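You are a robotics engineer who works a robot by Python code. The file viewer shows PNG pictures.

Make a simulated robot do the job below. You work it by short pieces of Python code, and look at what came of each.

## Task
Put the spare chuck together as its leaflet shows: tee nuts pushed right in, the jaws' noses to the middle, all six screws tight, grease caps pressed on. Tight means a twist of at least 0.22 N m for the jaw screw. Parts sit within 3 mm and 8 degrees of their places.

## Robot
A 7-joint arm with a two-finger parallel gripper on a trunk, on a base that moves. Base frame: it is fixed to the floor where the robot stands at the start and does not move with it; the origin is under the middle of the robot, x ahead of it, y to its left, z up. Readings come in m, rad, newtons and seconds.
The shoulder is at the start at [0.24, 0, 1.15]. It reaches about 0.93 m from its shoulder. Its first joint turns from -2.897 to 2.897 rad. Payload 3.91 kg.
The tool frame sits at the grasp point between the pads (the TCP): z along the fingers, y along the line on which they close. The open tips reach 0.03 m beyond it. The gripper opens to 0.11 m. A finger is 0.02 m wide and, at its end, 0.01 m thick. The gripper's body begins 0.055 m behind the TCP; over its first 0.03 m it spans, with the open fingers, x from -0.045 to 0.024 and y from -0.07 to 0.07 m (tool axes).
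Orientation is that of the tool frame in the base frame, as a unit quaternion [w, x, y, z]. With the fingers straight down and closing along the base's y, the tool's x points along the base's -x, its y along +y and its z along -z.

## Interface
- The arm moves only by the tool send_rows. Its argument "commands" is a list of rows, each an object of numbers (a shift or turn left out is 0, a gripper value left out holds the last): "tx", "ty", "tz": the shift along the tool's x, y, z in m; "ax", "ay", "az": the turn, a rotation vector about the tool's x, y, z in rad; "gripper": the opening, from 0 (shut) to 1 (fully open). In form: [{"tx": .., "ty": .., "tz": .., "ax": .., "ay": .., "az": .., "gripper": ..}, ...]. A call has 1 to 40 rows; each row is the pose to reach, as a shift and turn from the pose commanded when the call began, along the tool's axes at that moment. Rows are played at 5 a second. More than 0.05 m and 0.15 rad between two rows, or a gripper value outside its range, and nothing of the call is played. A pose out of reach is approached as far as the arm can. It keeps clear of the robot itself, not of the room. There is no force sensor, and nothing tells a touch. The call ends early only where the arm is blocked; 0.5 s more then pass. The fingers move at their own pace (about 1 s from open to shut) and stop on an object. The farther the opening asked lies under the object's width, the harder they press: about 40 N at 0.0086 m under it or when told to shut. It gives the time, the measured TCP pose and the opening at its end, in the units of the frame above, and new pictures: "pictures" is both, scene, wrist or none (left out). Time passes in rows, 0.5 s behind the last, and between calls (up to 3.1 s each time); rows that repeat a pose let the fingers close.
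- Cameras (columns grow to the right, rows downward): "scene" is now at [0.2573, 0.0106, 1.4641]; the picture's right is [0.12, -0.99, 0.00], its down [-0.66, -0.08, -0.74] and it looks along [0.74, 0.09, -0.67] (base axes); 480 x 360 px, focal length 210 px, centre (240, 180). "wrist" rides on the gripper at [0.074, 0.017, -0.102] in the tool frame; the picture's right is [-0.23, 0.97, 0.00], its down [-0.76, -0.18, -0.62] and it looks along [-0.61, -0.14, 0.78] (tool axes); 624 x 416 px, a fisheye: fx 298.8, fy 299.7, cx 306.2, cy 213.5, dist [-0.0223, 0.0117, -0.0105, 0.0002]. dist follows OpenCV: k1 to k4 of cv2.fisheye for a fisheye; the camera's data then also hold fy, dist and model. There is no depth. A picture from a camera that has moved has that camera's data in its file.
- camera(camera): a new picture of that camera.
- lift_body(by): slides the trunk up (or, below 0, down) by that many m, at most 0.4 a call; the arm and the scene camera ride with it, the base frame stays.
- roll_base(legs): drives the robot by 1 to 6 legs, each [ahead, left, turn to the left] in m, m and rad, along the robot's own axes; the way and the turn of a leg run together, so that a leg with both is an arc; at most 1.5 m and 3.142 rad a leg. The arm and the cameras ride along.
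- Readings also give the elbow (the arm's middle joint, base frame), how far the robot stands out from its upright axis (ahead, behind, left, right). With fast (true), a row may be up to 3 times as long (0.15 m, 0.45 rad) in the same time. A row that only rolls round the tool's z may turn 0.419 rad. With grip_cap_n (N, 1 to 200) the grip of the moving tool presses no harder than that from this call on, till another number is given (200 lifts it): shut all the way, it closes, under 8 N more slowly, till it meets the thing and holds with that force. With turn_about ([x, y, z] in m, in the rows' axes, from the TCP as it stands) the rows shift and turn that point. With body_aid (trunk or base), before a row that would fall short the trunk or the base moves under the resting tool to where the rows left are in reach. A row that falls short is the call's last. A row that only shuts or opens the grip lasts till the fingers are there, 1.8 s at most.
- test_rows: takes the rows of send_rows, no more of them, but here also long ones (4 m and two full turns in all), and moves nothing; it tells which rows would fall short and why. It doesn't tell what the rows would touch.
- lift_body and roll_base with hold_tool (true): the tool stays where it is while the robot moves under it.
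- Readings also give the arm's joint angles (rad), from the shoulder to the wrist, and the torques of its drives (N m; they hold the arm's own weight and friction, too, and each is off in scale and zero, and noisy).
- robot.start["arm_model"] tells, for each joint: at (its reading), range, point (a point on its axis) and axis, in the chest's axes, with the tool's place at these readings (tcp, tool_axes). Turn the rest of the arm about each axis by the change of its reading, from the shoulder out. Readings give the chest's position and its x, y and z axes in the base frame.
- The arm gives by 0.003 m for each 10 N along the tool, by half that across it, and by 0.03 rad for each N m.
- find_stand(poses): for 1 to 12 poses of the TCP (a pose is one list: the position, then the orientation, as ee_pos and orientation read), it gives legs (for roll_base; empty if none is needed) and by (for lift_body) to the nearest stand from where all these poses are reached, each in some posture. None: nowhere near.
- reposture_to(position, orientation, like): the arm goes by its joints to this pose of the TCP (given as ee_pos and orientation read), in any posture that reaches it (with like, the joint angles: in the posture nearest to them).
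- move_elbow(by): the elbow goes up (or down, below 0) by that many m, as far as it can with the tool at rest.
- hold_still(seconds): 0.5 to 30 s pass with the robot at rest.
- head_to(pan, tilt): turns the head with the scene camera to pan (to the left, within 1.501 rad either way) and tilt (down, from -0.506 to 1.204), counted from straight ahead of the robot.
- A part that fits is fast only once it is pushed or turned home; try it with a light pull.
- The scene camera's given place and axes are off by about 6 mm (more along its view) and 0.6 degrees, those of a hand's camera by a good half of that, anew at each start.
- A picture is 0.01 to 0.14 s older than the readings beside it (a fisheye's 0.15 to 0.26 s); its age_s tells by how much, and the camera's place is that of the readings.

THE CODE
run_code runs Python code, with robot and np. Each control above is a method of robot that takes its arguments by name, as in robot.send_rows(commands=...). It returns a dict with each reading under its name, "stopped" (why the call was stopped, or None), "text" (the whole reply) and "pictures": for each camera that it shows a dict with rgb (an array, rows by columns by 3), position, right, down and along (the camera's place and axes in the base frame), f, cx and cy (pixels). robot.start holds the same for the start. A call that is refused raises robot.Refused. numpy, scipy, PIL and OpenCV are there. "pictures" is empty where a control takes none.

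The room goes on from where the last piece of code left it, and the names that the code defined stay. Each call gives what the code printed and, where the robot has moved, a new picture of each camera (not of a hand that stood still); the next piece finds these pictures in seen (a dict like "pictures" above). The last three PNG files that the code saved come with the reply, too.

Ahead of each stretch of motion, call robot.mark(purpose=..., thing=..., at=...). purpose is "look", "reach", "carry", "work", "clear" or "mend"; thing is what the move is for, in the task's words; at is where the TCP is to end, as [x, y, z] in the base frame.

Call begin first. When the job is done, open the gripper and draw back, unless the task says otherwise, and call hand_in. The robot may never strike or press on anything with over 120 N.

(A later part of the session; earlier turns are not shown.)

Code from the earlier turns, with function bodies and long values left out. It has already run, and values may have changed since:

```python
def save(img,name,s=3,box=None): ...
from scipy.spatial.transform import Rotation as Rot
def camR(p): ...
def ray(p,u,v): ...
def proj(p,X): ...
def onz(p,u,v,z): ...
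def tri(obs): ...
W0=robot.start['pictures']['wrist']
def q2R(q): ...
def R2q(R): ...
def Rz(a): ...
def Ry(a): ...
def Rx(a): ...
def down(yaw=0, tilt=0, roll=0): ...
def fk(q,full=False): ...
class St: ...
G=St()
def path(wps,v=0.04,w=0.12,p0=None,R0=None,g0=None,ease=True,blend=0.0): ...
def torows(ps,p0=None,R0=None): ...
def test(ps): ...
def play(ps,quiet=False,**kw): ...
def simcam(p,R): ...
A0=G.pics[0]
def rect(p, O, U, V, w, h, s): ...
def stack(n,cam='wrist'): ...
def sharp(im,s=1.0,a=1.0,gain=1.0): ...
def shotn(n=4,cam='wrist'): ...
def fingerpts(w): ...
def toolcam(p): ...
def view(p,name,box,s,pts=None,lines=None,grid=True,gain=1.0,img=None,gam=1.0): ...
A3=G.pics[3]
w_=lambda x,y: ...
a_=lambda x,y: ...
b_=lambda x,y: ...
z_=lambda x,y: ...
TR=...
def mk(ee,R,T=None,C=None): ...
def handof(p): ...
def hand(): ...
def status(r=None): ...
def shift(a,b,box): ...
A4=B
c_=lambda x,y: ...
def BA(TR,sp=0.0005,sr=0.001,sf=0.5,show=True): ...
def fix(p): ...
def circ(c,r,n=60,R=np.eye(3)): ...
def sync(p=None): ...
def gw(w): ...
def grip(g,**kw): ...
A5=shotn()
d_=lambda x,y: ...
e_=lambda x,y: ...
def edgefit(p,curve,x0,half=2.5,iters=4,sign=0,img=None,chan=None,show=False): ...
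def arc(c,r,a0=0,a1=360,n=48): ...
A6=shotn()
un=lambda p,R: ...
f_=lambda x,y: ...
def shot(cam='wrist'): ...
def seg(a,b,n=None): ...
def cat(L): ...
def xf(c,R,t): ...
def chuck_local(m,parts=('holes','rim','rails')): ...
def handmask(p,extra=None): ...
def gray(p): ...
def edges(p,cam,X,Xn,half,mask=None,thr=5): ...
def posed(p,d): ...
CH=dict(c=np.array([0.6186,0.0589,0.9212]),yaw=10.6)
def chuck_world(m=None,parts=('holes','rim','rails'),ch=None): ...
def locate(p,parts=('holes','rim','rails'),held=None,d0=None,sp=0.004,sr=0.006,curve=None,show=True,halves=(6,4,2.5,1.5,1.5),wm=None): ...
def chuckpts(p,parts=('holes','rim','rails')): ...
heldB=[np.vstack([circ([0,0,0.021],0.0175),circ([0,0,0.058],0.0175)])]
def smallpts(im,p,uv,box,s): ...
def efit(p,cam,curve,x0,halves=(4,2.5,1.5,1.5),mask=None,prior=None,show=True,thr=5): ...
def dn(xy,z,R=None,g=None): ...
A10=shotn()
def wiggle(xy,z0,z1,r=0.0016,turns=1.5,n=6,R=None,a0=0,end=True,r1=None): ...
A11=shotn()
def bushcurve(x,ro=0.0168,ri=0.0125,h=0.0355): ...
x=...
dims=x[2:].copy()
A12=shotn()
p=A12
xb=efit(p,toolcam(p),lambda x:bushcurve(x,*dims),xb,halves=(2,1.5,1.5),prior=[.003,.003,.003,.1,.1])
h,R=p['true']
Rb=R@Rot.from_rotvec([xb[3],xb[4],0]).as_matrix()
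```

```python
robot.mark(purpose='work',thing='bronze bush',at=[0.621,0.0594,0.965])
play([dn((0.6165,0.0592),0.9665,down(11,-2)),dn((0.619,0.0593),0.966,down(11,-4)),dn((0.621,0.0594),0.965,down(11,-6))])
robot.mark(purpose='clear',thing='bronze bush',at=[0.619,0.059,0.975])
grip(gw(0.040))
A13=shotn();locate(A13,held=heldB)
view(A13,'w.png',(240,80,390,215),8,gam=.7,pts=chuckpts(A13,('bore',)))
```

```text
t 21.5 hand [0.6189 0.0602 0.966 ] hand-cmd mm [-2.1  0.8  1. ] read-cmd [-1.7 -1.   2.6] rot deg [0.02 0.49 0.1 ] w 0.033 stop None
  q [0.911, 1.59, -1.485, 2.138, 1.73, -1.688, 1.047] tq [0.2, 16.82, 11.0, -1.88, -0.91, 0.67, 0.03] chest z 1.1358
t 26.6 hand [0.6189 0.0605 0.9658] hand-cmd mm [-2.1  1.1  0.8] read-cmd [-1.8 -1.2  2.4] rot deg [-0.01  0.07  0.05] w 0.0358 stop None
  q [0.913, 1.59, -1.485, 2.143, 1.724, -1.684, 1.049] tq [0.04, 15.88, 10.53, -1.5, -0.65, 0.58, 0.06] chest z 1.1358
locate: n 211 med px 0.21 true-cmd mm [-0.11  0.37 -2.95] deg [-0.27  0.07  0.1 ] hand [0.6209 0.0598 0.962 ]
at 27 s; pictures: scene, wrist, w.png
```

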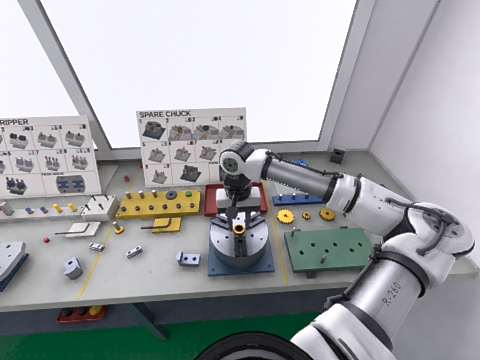

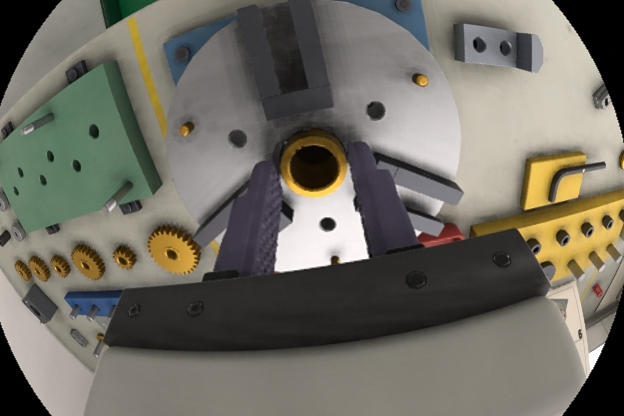

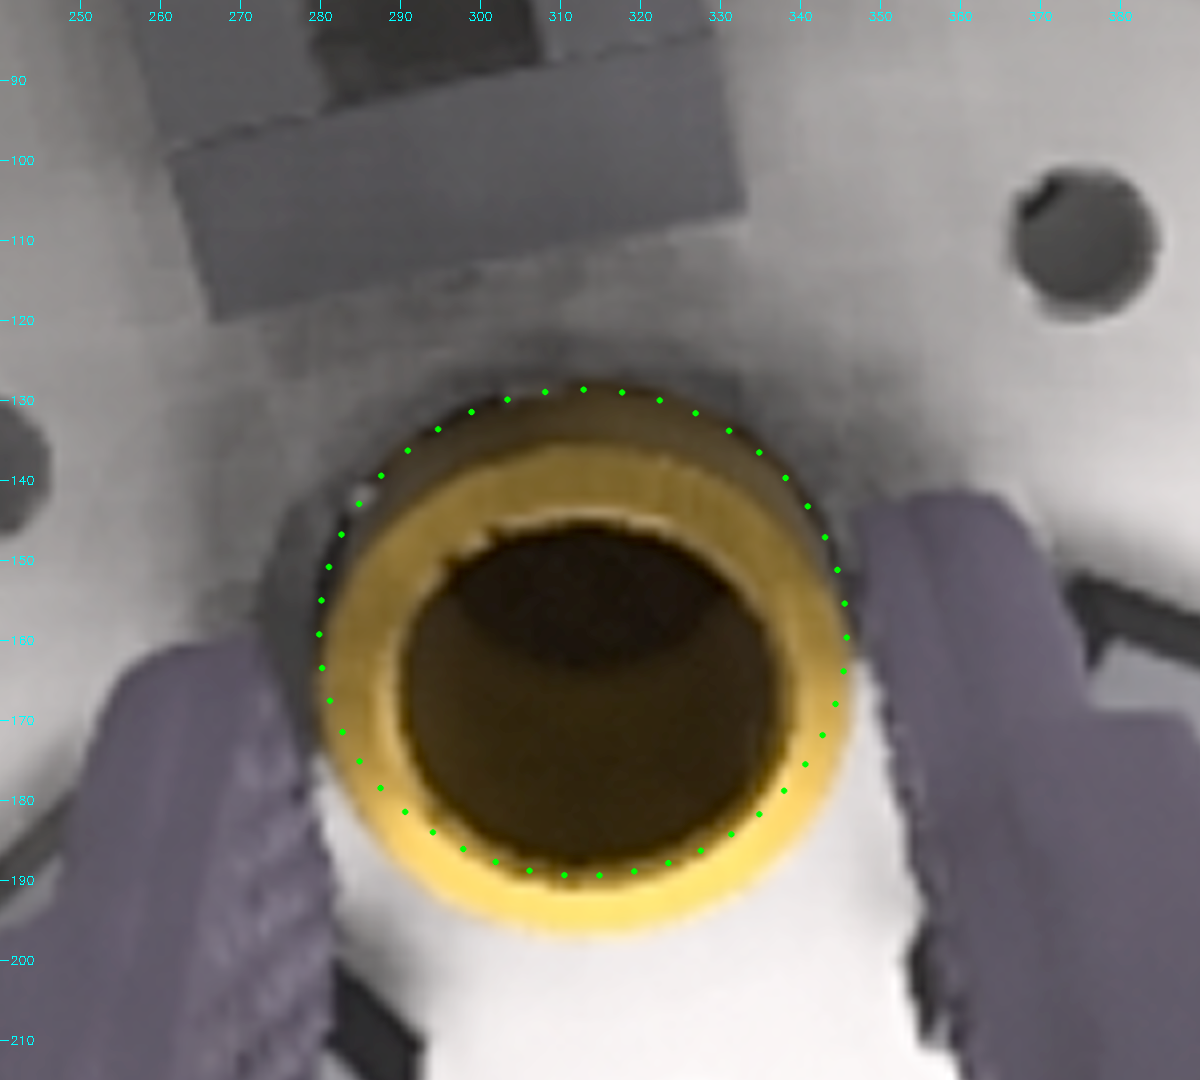

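```python
CH['c']=np.array([0.6182,0.0589,0.9242])
locate(A13,held=heldB,d0=A13['dv']+np.r_[-0.0004,0,0.003,0,0,0],halves=(1.5,1.5))
def topz(p,r,z0,c=None,a0=0,a1=352,mask=None,halves=(3,2,1.5)):
    c=CH['c'] if c is None else c
    return efit(p,p,lambda x:arc([c[0]+x[0],c[1]+x[1],CH['c'][2]+x[2]],r,a0,a1),[0,0,z0],prior=[.0005,.0005,.01],mask=mask,halves=halves)
x=topz(A13,0.0166,0.011)
zt=CH['c'][2]+x[2];c=CH['c']
robot.mark(purpose='work',thing='bronze bush',at=[c[0],c[1],zt+0.022])
play([dn((0.620,0.0592),0.971,down(11,-3),gw(0.036)),dn(c,0.975,down(11),gw(0.030)),dn(c,0.975,down(11),gw(0.016)),dn(c,0.974,down(11),gw(0.016)),dn(c,0.970,down(11),gw(0.016))],quiet=True)
play(path([((c[0],c[1],zt+0.03-0.008),down(11))],v=0.005))
A14=shotn();locate(A14,held=heldB)
view(A14,'w.png',(240,80,390,215),8,gam=.7,pts=chuckpts(A14,('bore',)))
```

```text
locate: n 211 med px 0.21 true-cmd mm [-0.5   0.39  0.04] deg [-0.28  0.08  0.1 ] hand [0.6205 0.0598 0.965 ]
efit n 48 / 48 med px 0.21 x [-0.59  0.23 11.06]
t 29.4 hand [0.6179 0.0596 0.9666] hand-cmd mm [-0.3  0.7  9.4] read-cmd [-0.3  0.2 10.3] rot deg [ 0.03 -0.31 -0.02] w 0.0157 stop None
  q [0.953, 1.573, -1.494, 2.222, 1.614, -1.628, 1.077] tq [0.27, 11.34, 2.07, -0.15, 0.28, -0.18, 0.1] chest z 1.147
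locate: n 259 med px 0.2 true-cmd mm [0.59 0.5  8.58] deg [-0.25 -0.4   0.  ] hand [0.6188 0.0594 0.9658]
at 29 s; pictures: scene, wrist, w.png
```

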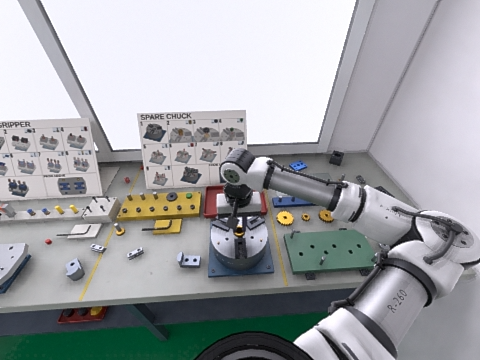

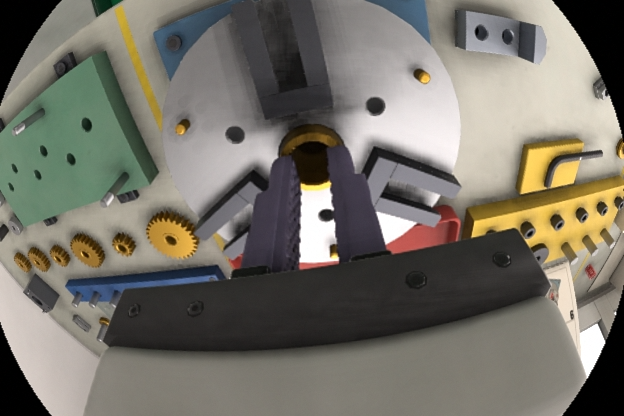

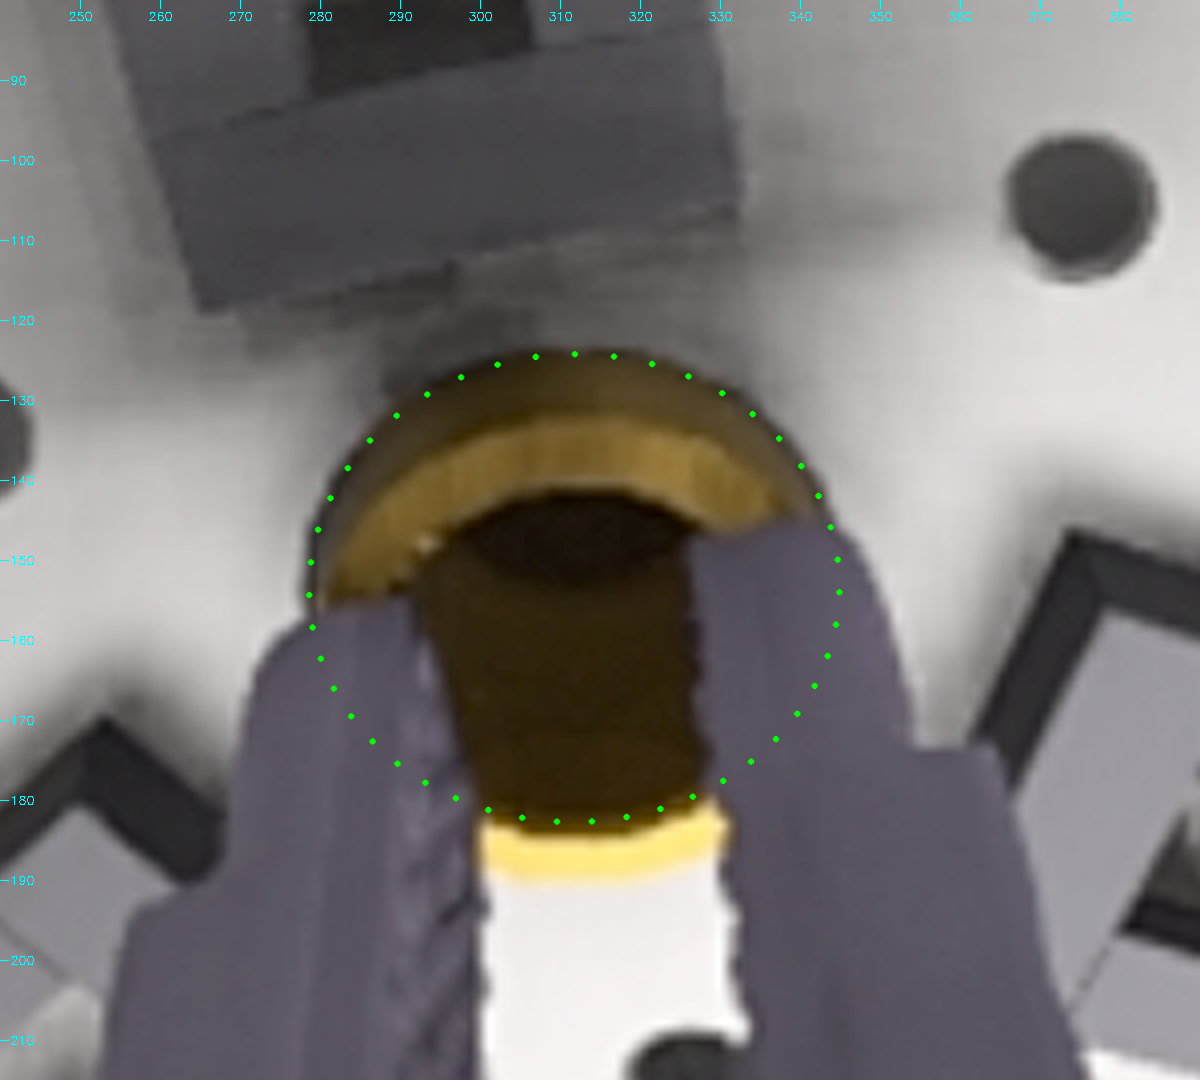

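```python
A5['dv']=A5['dv']+np.r_[-0.0004,0,0.003,0,0,0];fix(A5)
x=efit(A5,A5,lambda x:arc([CH['c'][0],CH['c'][1],CH['c'][2]-x[0]],0.0176,-70,-10,12),[0.024],halves=(4,3,2))
dsc=onz(A0,916/2.8,450/2.8,0.881);grn=onz(A0,798/2.8,477/2.8,0.881);print(dsc,grn)
robot.mark(purpose='reach',thing='cover disc',at=[dsc[0],dsc[1],0.905])
play(path([((0.622,0.065,1.0),down(11),gw(0.02)),((0.72,0.24,1.0),down(11),gw(0.05)),((dsc[0],dsc[1],0.965),down(11),gw(0.058))],blend=0.7))
B1=shotn();view(B1,'w.png',(100,0,560,260),3.6)
```

```text
efit n 12 / 12 med px 0.35 x [27.38]
[0.7743 0.3382 0.881 ] [0.7857 0.275  0.881 ]
t 31.9 hand [0.7725 0.3403 0.9662] hand-cmd mm [-1.8  2.1  1.2] read-cmd [-2.4  2.5  2. ] rot deg [-0.22 -0.02 -0.11] w 0.0573 stop None
  q [0.037, 1.62, -1.55, 1.213, 1.606, -1.609, 0.988] tq [0.97, 22.94, 9.94, -0.64, -0.28, 0.07, 0.08] chest z 1.1399
at 32 s; pictures: scene, wrist, w.png
```

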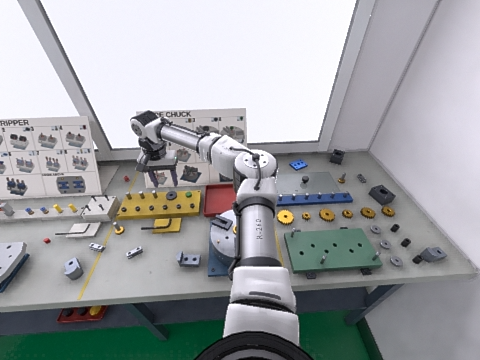

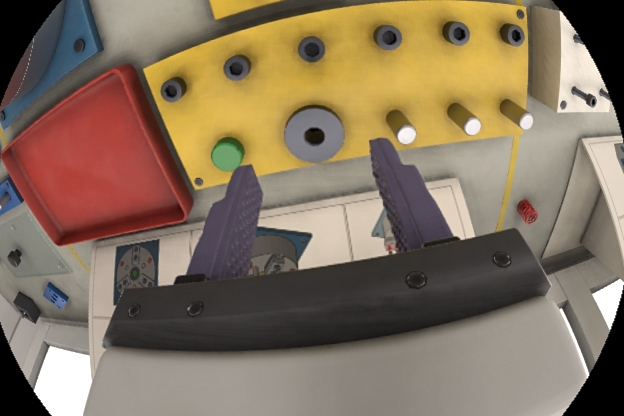

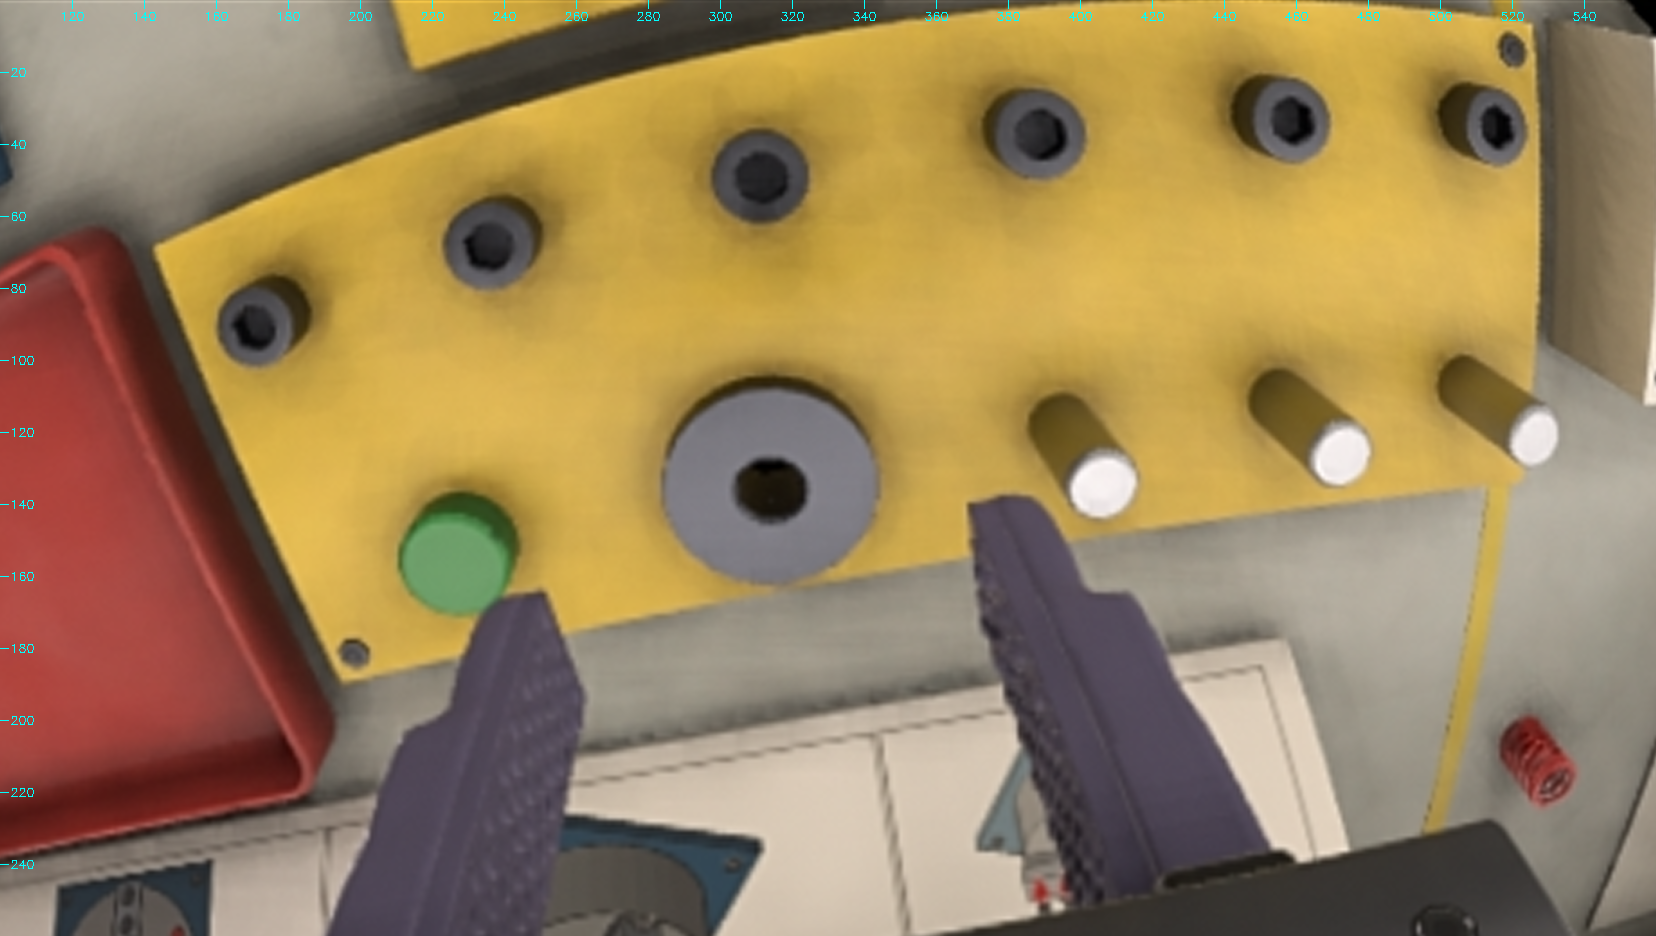

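```python
g_=lambda x,y:(B1,100+x/3.6,y/3.6)
for k,o in dict(s1=g_(256,326),s2=g_(489,245),s3=g_(761,178),s4=g_(1040,134),s5=g_(1291,120),s6=g_(1496,126),yh=g_(1513,49),pin1=g_(1103,484),pin2=g_(1340,454)).items():TR[k].append(o)
TR['pin3']=[e_(1026,1135),g_(1534,436)];TR['yh2']=[a_(749,506),g_(354,653)];TR['disc']=[a_(916,453),g_(771,490)];TR['green']=[a_(798,480),g_(455,563)]
TR['yc']=[a_(666,380),e_(241,988),g_(154,246)]
for p in (A3,A4,A5,A6,B1):
    p['ee']=(p['cmd'][0]+p['rd'][0])/2+np.array([0,0,0.0007]);p['R']=p['cmd'][1];p['dv']=np.zeros(6);fix(p)
T_,C_,PX,xx=BA(TR,sp=0.0008,sr=0.003)
for p in (W0,A0,A3,A4,A5,A6,B1):fix(p)
for k,v in PX.items():print(k,v)
zb=PX['yh'][2]
x=efit(B1,B1,lambda x:cat([arc([x[0],x[1],PX['disc'][2]],x[2]),arc([x[0],x[1],PX['disc'][2]],x[3],n=24)]),[*PX['disc'][:2],0.02,0.006]);
xd=x.copy()
efit(B1,B1,lambda x:arc([xd[0],xd[1],x[0]],xd[2],160,220,20),[PX['disc'][2]-0.006],halves=(2,1.5))
```

```text
dT mm [-1.138  -4.7904  2.2652] +- [0.6055 0.476  1.2302] dR deg [-0.2712  0.0264 -0.3356] +- [0.1613 0.1742 0.1043] finger [-0.6969 -0.2528  0.4589]
finger res [ 0.2 -0.  -0.2  0.3  0.1 -0.1 -0.5 -1.2 -0.2 -0.3 -0.3 -0.5 -0.2 -0.   0.5  0.2  0.4  0.   0.2  0.2 -0.2  0.3  0.4  0.9]
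W0 n 10 rms px 0.19 d [-0.76  0.41  0.81] [ 0.03 -0.05 -0.07]
0 n 28 rms px 0.41 d [-3.95  4.21  1.33] [-0.15  0.04 -0.08]
3 n 23 rms px 0.22 d [ 1.3  -0.27 -0.6 ] [-0.01 -0.17  0.11]
5 n 13 rms px 0.18 d [ 0.5   0.32 -2.1 ] [ 0.11  0.12 -0.03]
7 n 26 rms px 0.23 d [ 0.15 -0.29 -0.25] [0.2  0.04 0.07]
17 n 14 rms px 0.11 d [-1.65 -1.48  0.59] [-0.15  0.   -0.01]
8 n 7 rms px 0.15 d [0.26 1.01 0.9 ] [-0.05  0.1   0.02]
bush [0.5872 0.3098 0.8812]
t1a [0.5607 0.3669 0.861 ]
t1b [0.5442 0.3861 0.8611]
t2a [0.5531 0.4904 0.8627]
t2b [0.5565 0.5154 0.8629]
stem [0.6231 0.4675 0.8912]
boltFL [0.6833 0.1521 0.8574]
boltNL [0.5247 0.1243 0.8589]
yh [0.6745 0.494  0.8693]
s6 [0.6933 0.4816 0.8809]
bore [0.619  0.0583 0.9208]
ph [0.5918 0.0904 0.9217]
pad [0.6432 0.2655 0.854 ]
wh [0.6526 0.5993 0.889 ]
s1 [0.7385 0.2444 0.8788]
s2 [0.7294 0.2919 0.8794]
s3 [0.7207 0.3393 0.8795]
s4 [0.7115 0.3866 0.8804]
spot [0.5428 0.271  0.8452]
j1 [0.5466 0.1829 0.8622]
ph2 [0.6054 0.0182 0.9212]
s5 [0.7025 0.4344 0.88  ]
pin1 [0.7706 0.3977 0.8982]
pin2 [0.7616 0.4445 0.8988]
nip1 [0.574  0.1119 0.9295]
nip2 [ 0.5968 -0.0095  0.9273]
boltNR [ 0.555  -0.0365  0.8552]
c1 [0.5932 0.0368 0.9338]
c2 [0.5877 0.0681 0.9322]
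pin3 [0.7533 0.493  0.8976]
yh2 [0.8199 0.2437 0.8671]
disc [0.7813 0.3396 0.8766]
green [0.7948 0.2749 0.8749]
yc [0.7202 0.2176 0.8649]
efit n 71 / 72 med px 0.28 x [781.54 339.49  20.75   6.85]
efit n 20 / 20 med px 0.12 x [868.27]
at 32 s; pictures: none, as the robot has not moved
```

```python
play(path([((0.7825,0.3405,0.925),down(11),gw(0.053)),((0.7825,0.3405,0.9),down(11),gw(0.052),0.012)],v=0.03))
B2=shotn();view(B2,'w.png',(230,100,400,240),6)
T=toolcam(B2)
x=efit(B2,T,lambda x:cat([arc(x[:3],0.0206,-50,70),arc(x[:3],0.0206,130,250),arc(x[:3],0.0068,n=24)]),[0,0,0.023],halves=(6,4,2,1.5))
```

```text
t 33.7 hand [0.7816 0.342  0.9017] hand-cmd mm [-0.9  1.5  1.7] read-cmd [-1.6  0.6  2.6] rot deg [ 0.16 -0.12 -0.04] w 0.052 stop None
  q [0.021, 1.525, -1.599, 1.166, 1.539, -1.524, 0.956] tq [-0.1, 23.72, 9.6, -0.34, -0.09, -0.11, 0.02] chest z 1.1411
efit n 119 / 120 med px 0.21 x [ 2.6  -2.96 22.64]
at 34 s; pictures: scene, wrist, w.png
```

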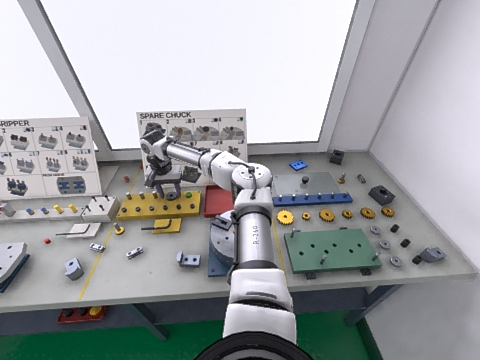

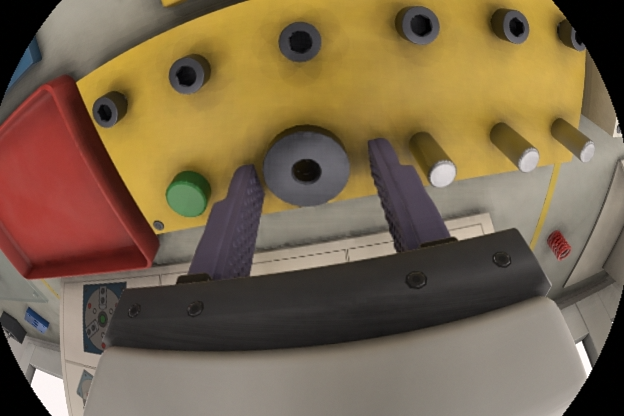

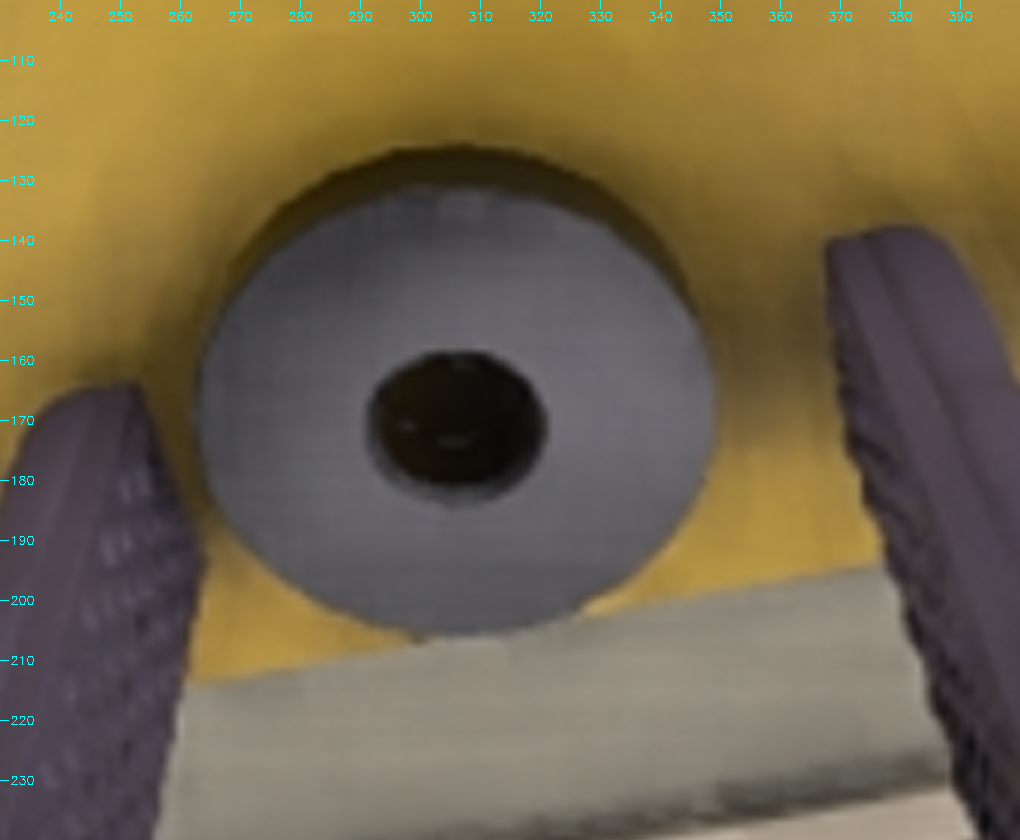

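```python
xy=(0.7825-0.0022,0.3405-0.0038)
play([dn(xy,0.9,g=gw(0.048))],quiet=True);grip(0.0)
robot.mark(purpose='carry',thing='cover disc',at=[c[0],c[1],0.995])
play(path([((*xy,0.925),down(11),0,0.012),((0.775,0.33,0.975),down(11)),((0.68,0.16,1.012),down(11)),((c[0],c[1],1.012),down(11)),((c[0],c[1],0.997),down(11),0,0.012)],blend=0.6))
heldD=[np.vstack([circ([0,0,0.021],0.0215),circ([0,0,0.032],0.0215),circ([0,0,0.046],0.013)])]
B3=shotn();bushW=[np.vstack([circ(c,0.018),circ(c+[0,0,0.012],0.018)])]
locate(B3,held=heldD,wm=bushW)
T=toolcam(B3)
x=efit(B3,T,lambda x:cat([arc(x[:3],0.0206,-50,70),arc(x[:3],0.0206,130,250),arc(x[:3],0.0068,n=24)]),[0,0,0.023],halves=(6,4,2,1.5))
view(B3,'w.png',(230,80,400,220),7,gam=.7,lines=[proj(B3,circ(c+[0,0,0.0115],0.0166)),proj(B3,circ(c+[0,0,0.0115],0.0125))])
```

```text
t 35.1 hand [0.7798 0.3379 0.902 ] hand-cmd mm [-0.5  1.2  2. ] read-cmd [-1.4  0.7  2.4] rot deg [-0.04 -0.06 -0.1 ] w 0.041 stop None
  q [0.033, 1.525, -1.599, 1.185, 1.536, -1.525, 0.963] tq [0.45, 23.58, 9.82, -0.32, -0.16, -0.03, 0.03] chest z 1.141
t 38.3 hand [0.6155 0.0595 0.9992] hand-cmd mm [-2.7  0.6  2.2] read-cmd [-2.5  1.2  1.5] rot deg [ 0.04 -0.07  0.04] w 0.041 stop None
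  q [0.951, 1.6, -1.415, 2.218, 1.686, -1.676, 1.086] tq [0.86, 15.17, 10.25, -1.08, -0.24, 0.06, 0.08] chest z 1.1455
locate: n 208 med px 0.19 true-cmd mm [-0.65  0.63  1.67] deg [-0.16 -0.09 -0.04] hand [0.6175 0.0595 0.9987]
efit n 117 / 120 med px 0.21 x [ 0.23 -0.08 22.83]
at 38 s; pictures: scene, wrist, w.png
```

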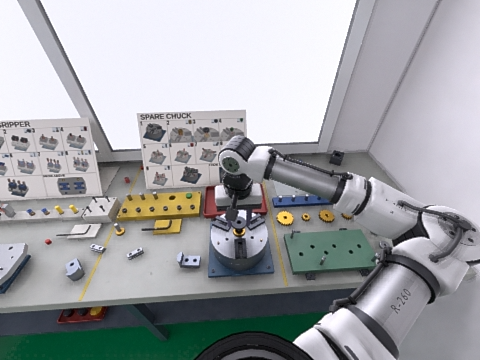

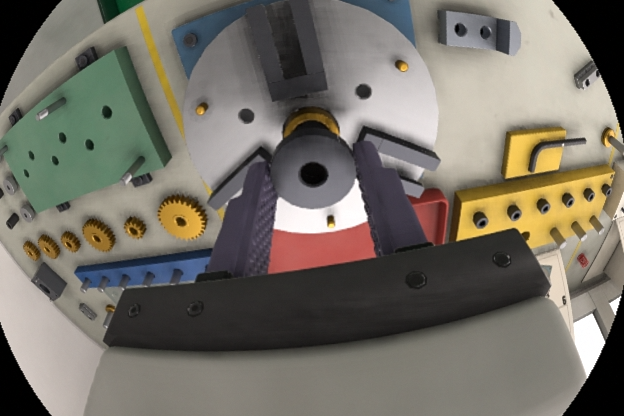

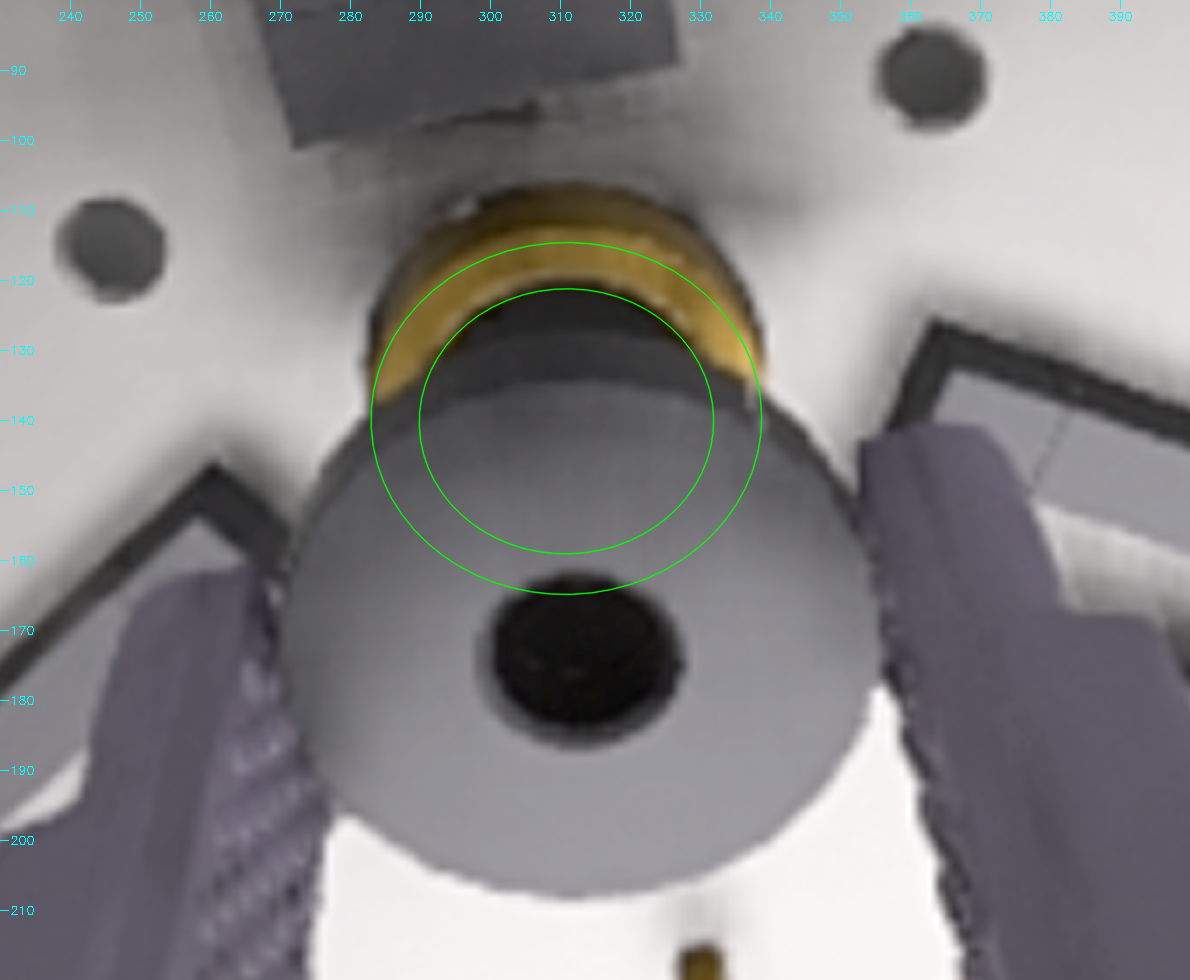

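```python
xbsh=efit(B3,B3,lambda x:cat([arc(c+[x[0],x[1],x[2]],0.0166,120,255),arc(c+[x[0],x[1],x[2]],0.0125,150,230),arc(c+[x[0],x[1],0],0.0168,150,220)]),[-0.0005,0,0.0105],halves=(2,1.5,1.5))
view(B3,'w.png',(270,95,355,150),14,gam=.5,gain=1.3,lines=[proj(T,circ([0,0,z],0.012)) for z in(0.05,)])
s=shotn(6,'scene');view(s,'s.png',(215,200,265,250),16)
```

```text
efit n 143 / 144 med px 0.31 x [-1.39  0.37 12.91]
at 38 s; pictures: w.png, s.png
```

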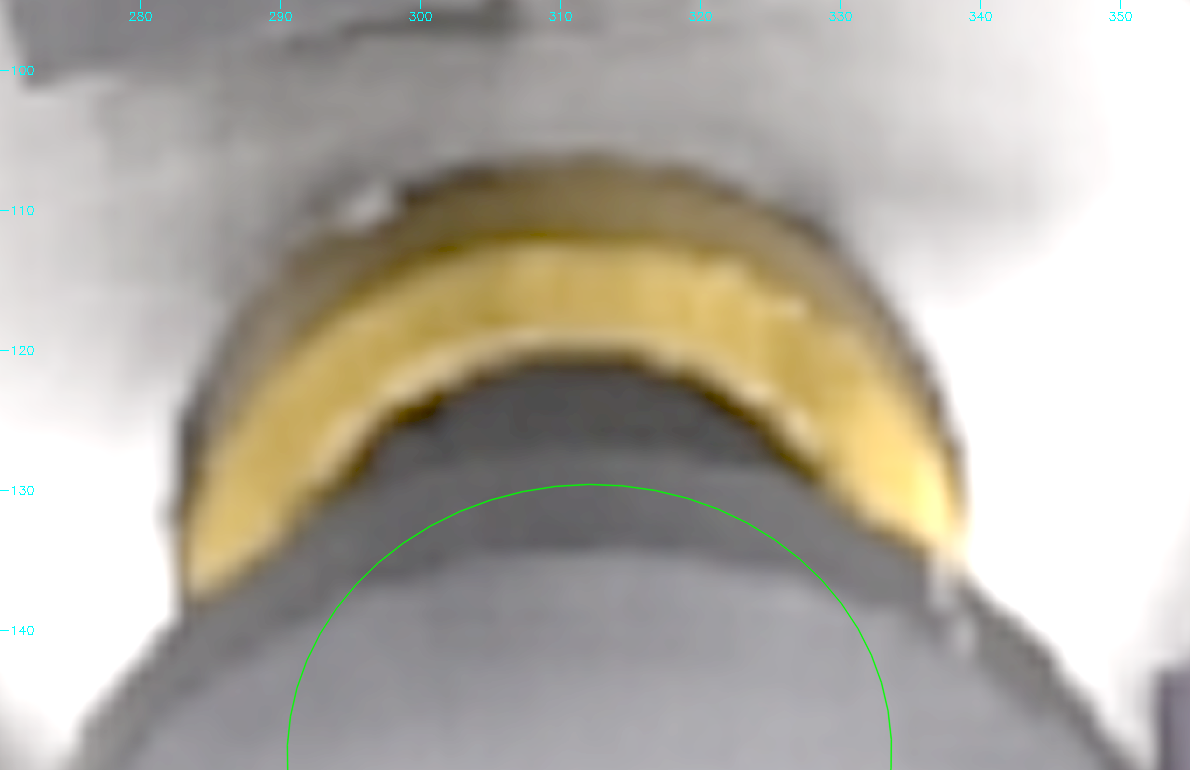

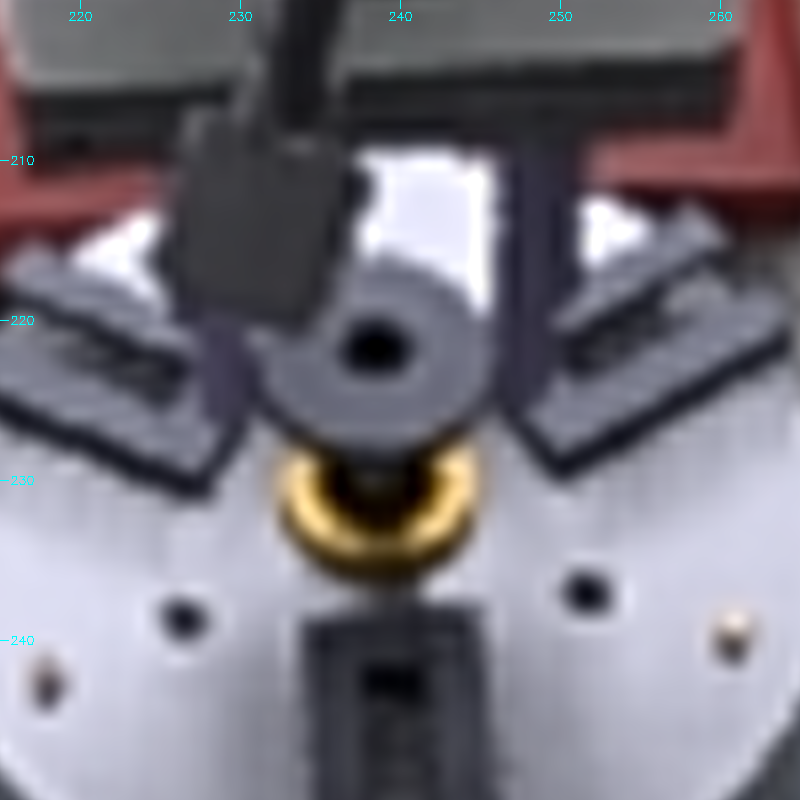

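```python
xy=np.array([c[0]-0.0002,c[1]-0.0002]);BC=np.array([0.6174,0.0592])
play([dn(xy,0.992),dn(xy,0.987)],quiet=True)
p=shotn(2);h,R=locate(p,held=heldD,wm=bushW);e=BC-(h+R@[0,0,0.048])[:2];print('err',e*1e3)
xy=xy+e*0.9
play([dn(xy,0.983),dn(xy,0.979)])
p=shotn(2);h,R=locate(p,held=heldD,wm=bushW);e=BC-(h+R@[0,0,0.048])[:2];print('err',e*1e3)
view(p,'w.png',(230,80,400,220),7,gam=.7)
```

```text
locate: n 197 med px 0.21 true-cmd mm [-0.11  0.77  0.54] deg [-0.14 -0.09 -0.08] hand [0.6179 0.0595 0.9875]
err [-0.5668 -0.1525]
t 40.1 hand [0.6169 0.0601 0.9806] hand-cmd mm [-0.5  1.5  1.6] read-cmd [-1.1  2.2  1.2] rot deg [ 0.09 -0.11 -0.04] w 0.041 stop None
  q [0.953, 1.576, -1.456, 2.224, 1.642, -1.658, 1.086] tq [0.56, 15.34, 10.07, -0.94, -0.08, -0.03, 0.03] chest z 1.1455
locate: n 196 med px 0.2 true-cmd mm [0.04 1.08 1.8 ] deg [-0.19 -0.16 -0.08] hand [0.6175 0.0596 0.9808]
err [-0.2671 -0.2844]
at 40 s; pictures: scene, wrist, w.png
```

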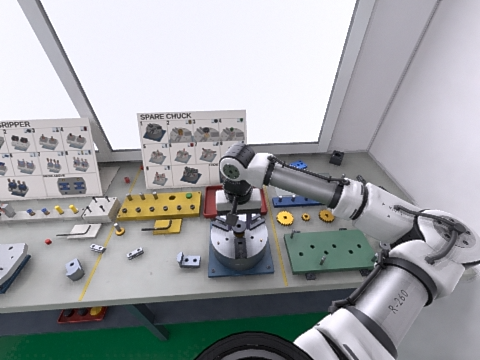

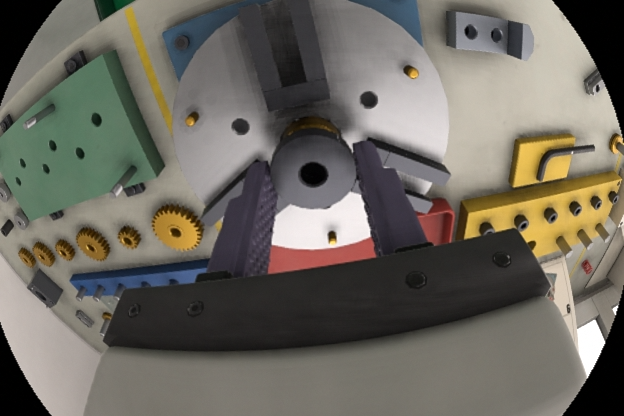

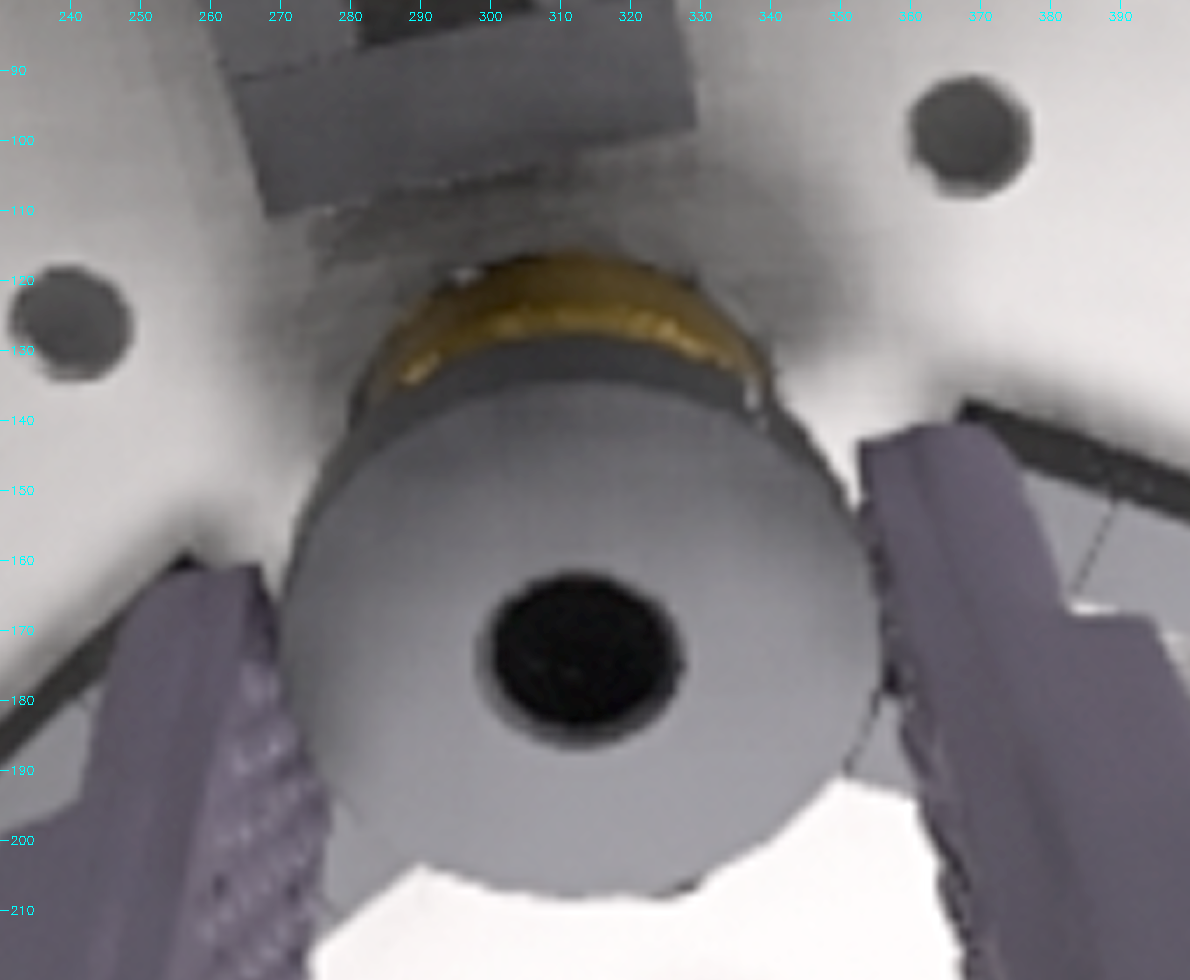

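```python
for z in (0.974,0.969,0.964):
    xy=xy+e*0.6
    play([dn(xy,z+0.002),dn(xy,z)],quiet=True)
    p=shotn(2);h,R=locate(p,held=heldD,wm=bushW);e=BC-(h+R@[0,0,0.04])[:2];print('err',e*1e3,G.last['joint torques'])
    if h[2]-z>0.0035: break
view(p,'w.png',(230,80,400,220),7,gam=.7)
```

```text
locate: n 193 med px 0.2 true-cmd mm [0.14 0.62 1.88] deg [-0.22 -0.19 -0.1 ] hand [0.6175 0.059  0.9759]
err [-0.2016  0.3488] [1.01, 15.01, 10.12, -0.72, -0.2, 0.08, 0.02]
locate: n 192 med px 0.2 true-cmd mm [0.3  0.63 1.7 ] deg [-0.29 -0.18 -0.1 ] hand [0.6175 0.0592 0.9707]
err [-0.2383  0.1678] [0.51, 15.12, 9.77, -0.56, -0.25, 0.09, 0.06]
locate: n 200 med px 0.21 true-cmd mm [0.03 0.53 4.34] deg [-0.28 -0.42 -0.1 ] hand [0.6171 0.0592 0.9683]
err [0.0164 0.1657] [1.09, 12.98, 5.91, 0.12, 0.12, -0.03, 0.06]
at 42 s; pictures: scene, wrist, w.png
```

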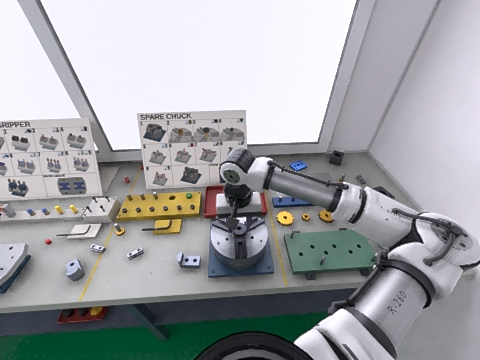

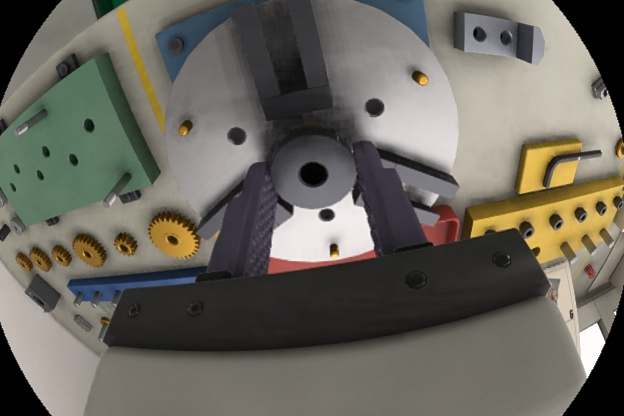

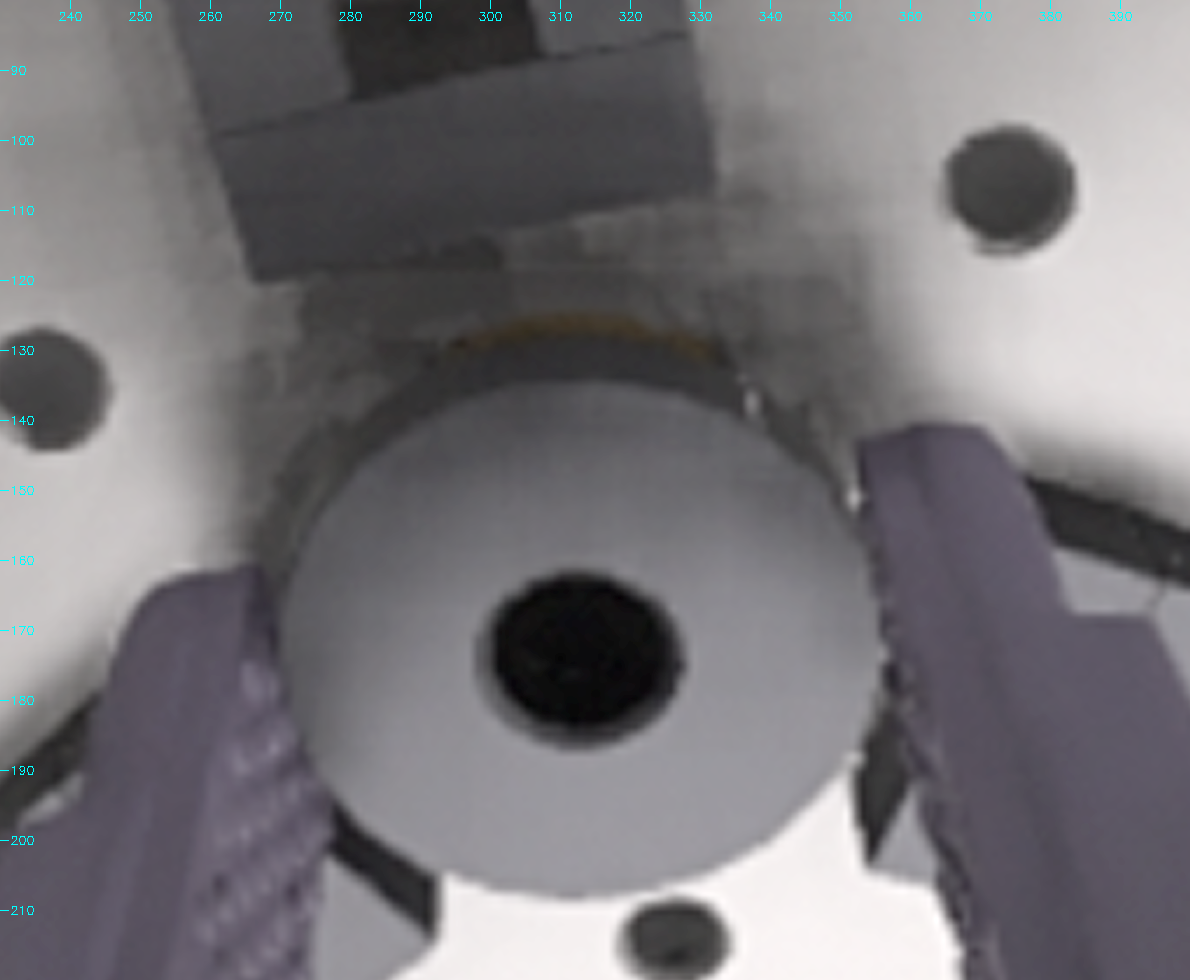

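```python
robot.mark(purpose='work',thing='cover disc',at=[*xy,0.968])
play([dn(xy,0.961),dn(xy,0.961),dn(xy,0.967)],quiet=True)
robot.mark(purpose='clear',thing='cover disc',at=[*xy,0.99])
grip(gw(0.048))
# kit layout from B1 and B2
view(B2,'w.png',(60,0,624,240),3)
```

```text
t 43.7 hand [0.6161 0.0595 0.9691] hand-cmd mm [-1.   0.8  2.1] read-cmd [-2.6  2.1  3.1] rot deg [ 0.02 -0.29 -0.1 ] w 0.0475 stop None
  q [0.955, 1.559, -1.478, 2.229, 1.613, -1.649, 1.086] tq [0.86, 15.54, 9.08, -0.94, -0.26, -0.18, 0.1] chest z 1.1455
at 44 s; pictures: scene, wrist, w.png
```

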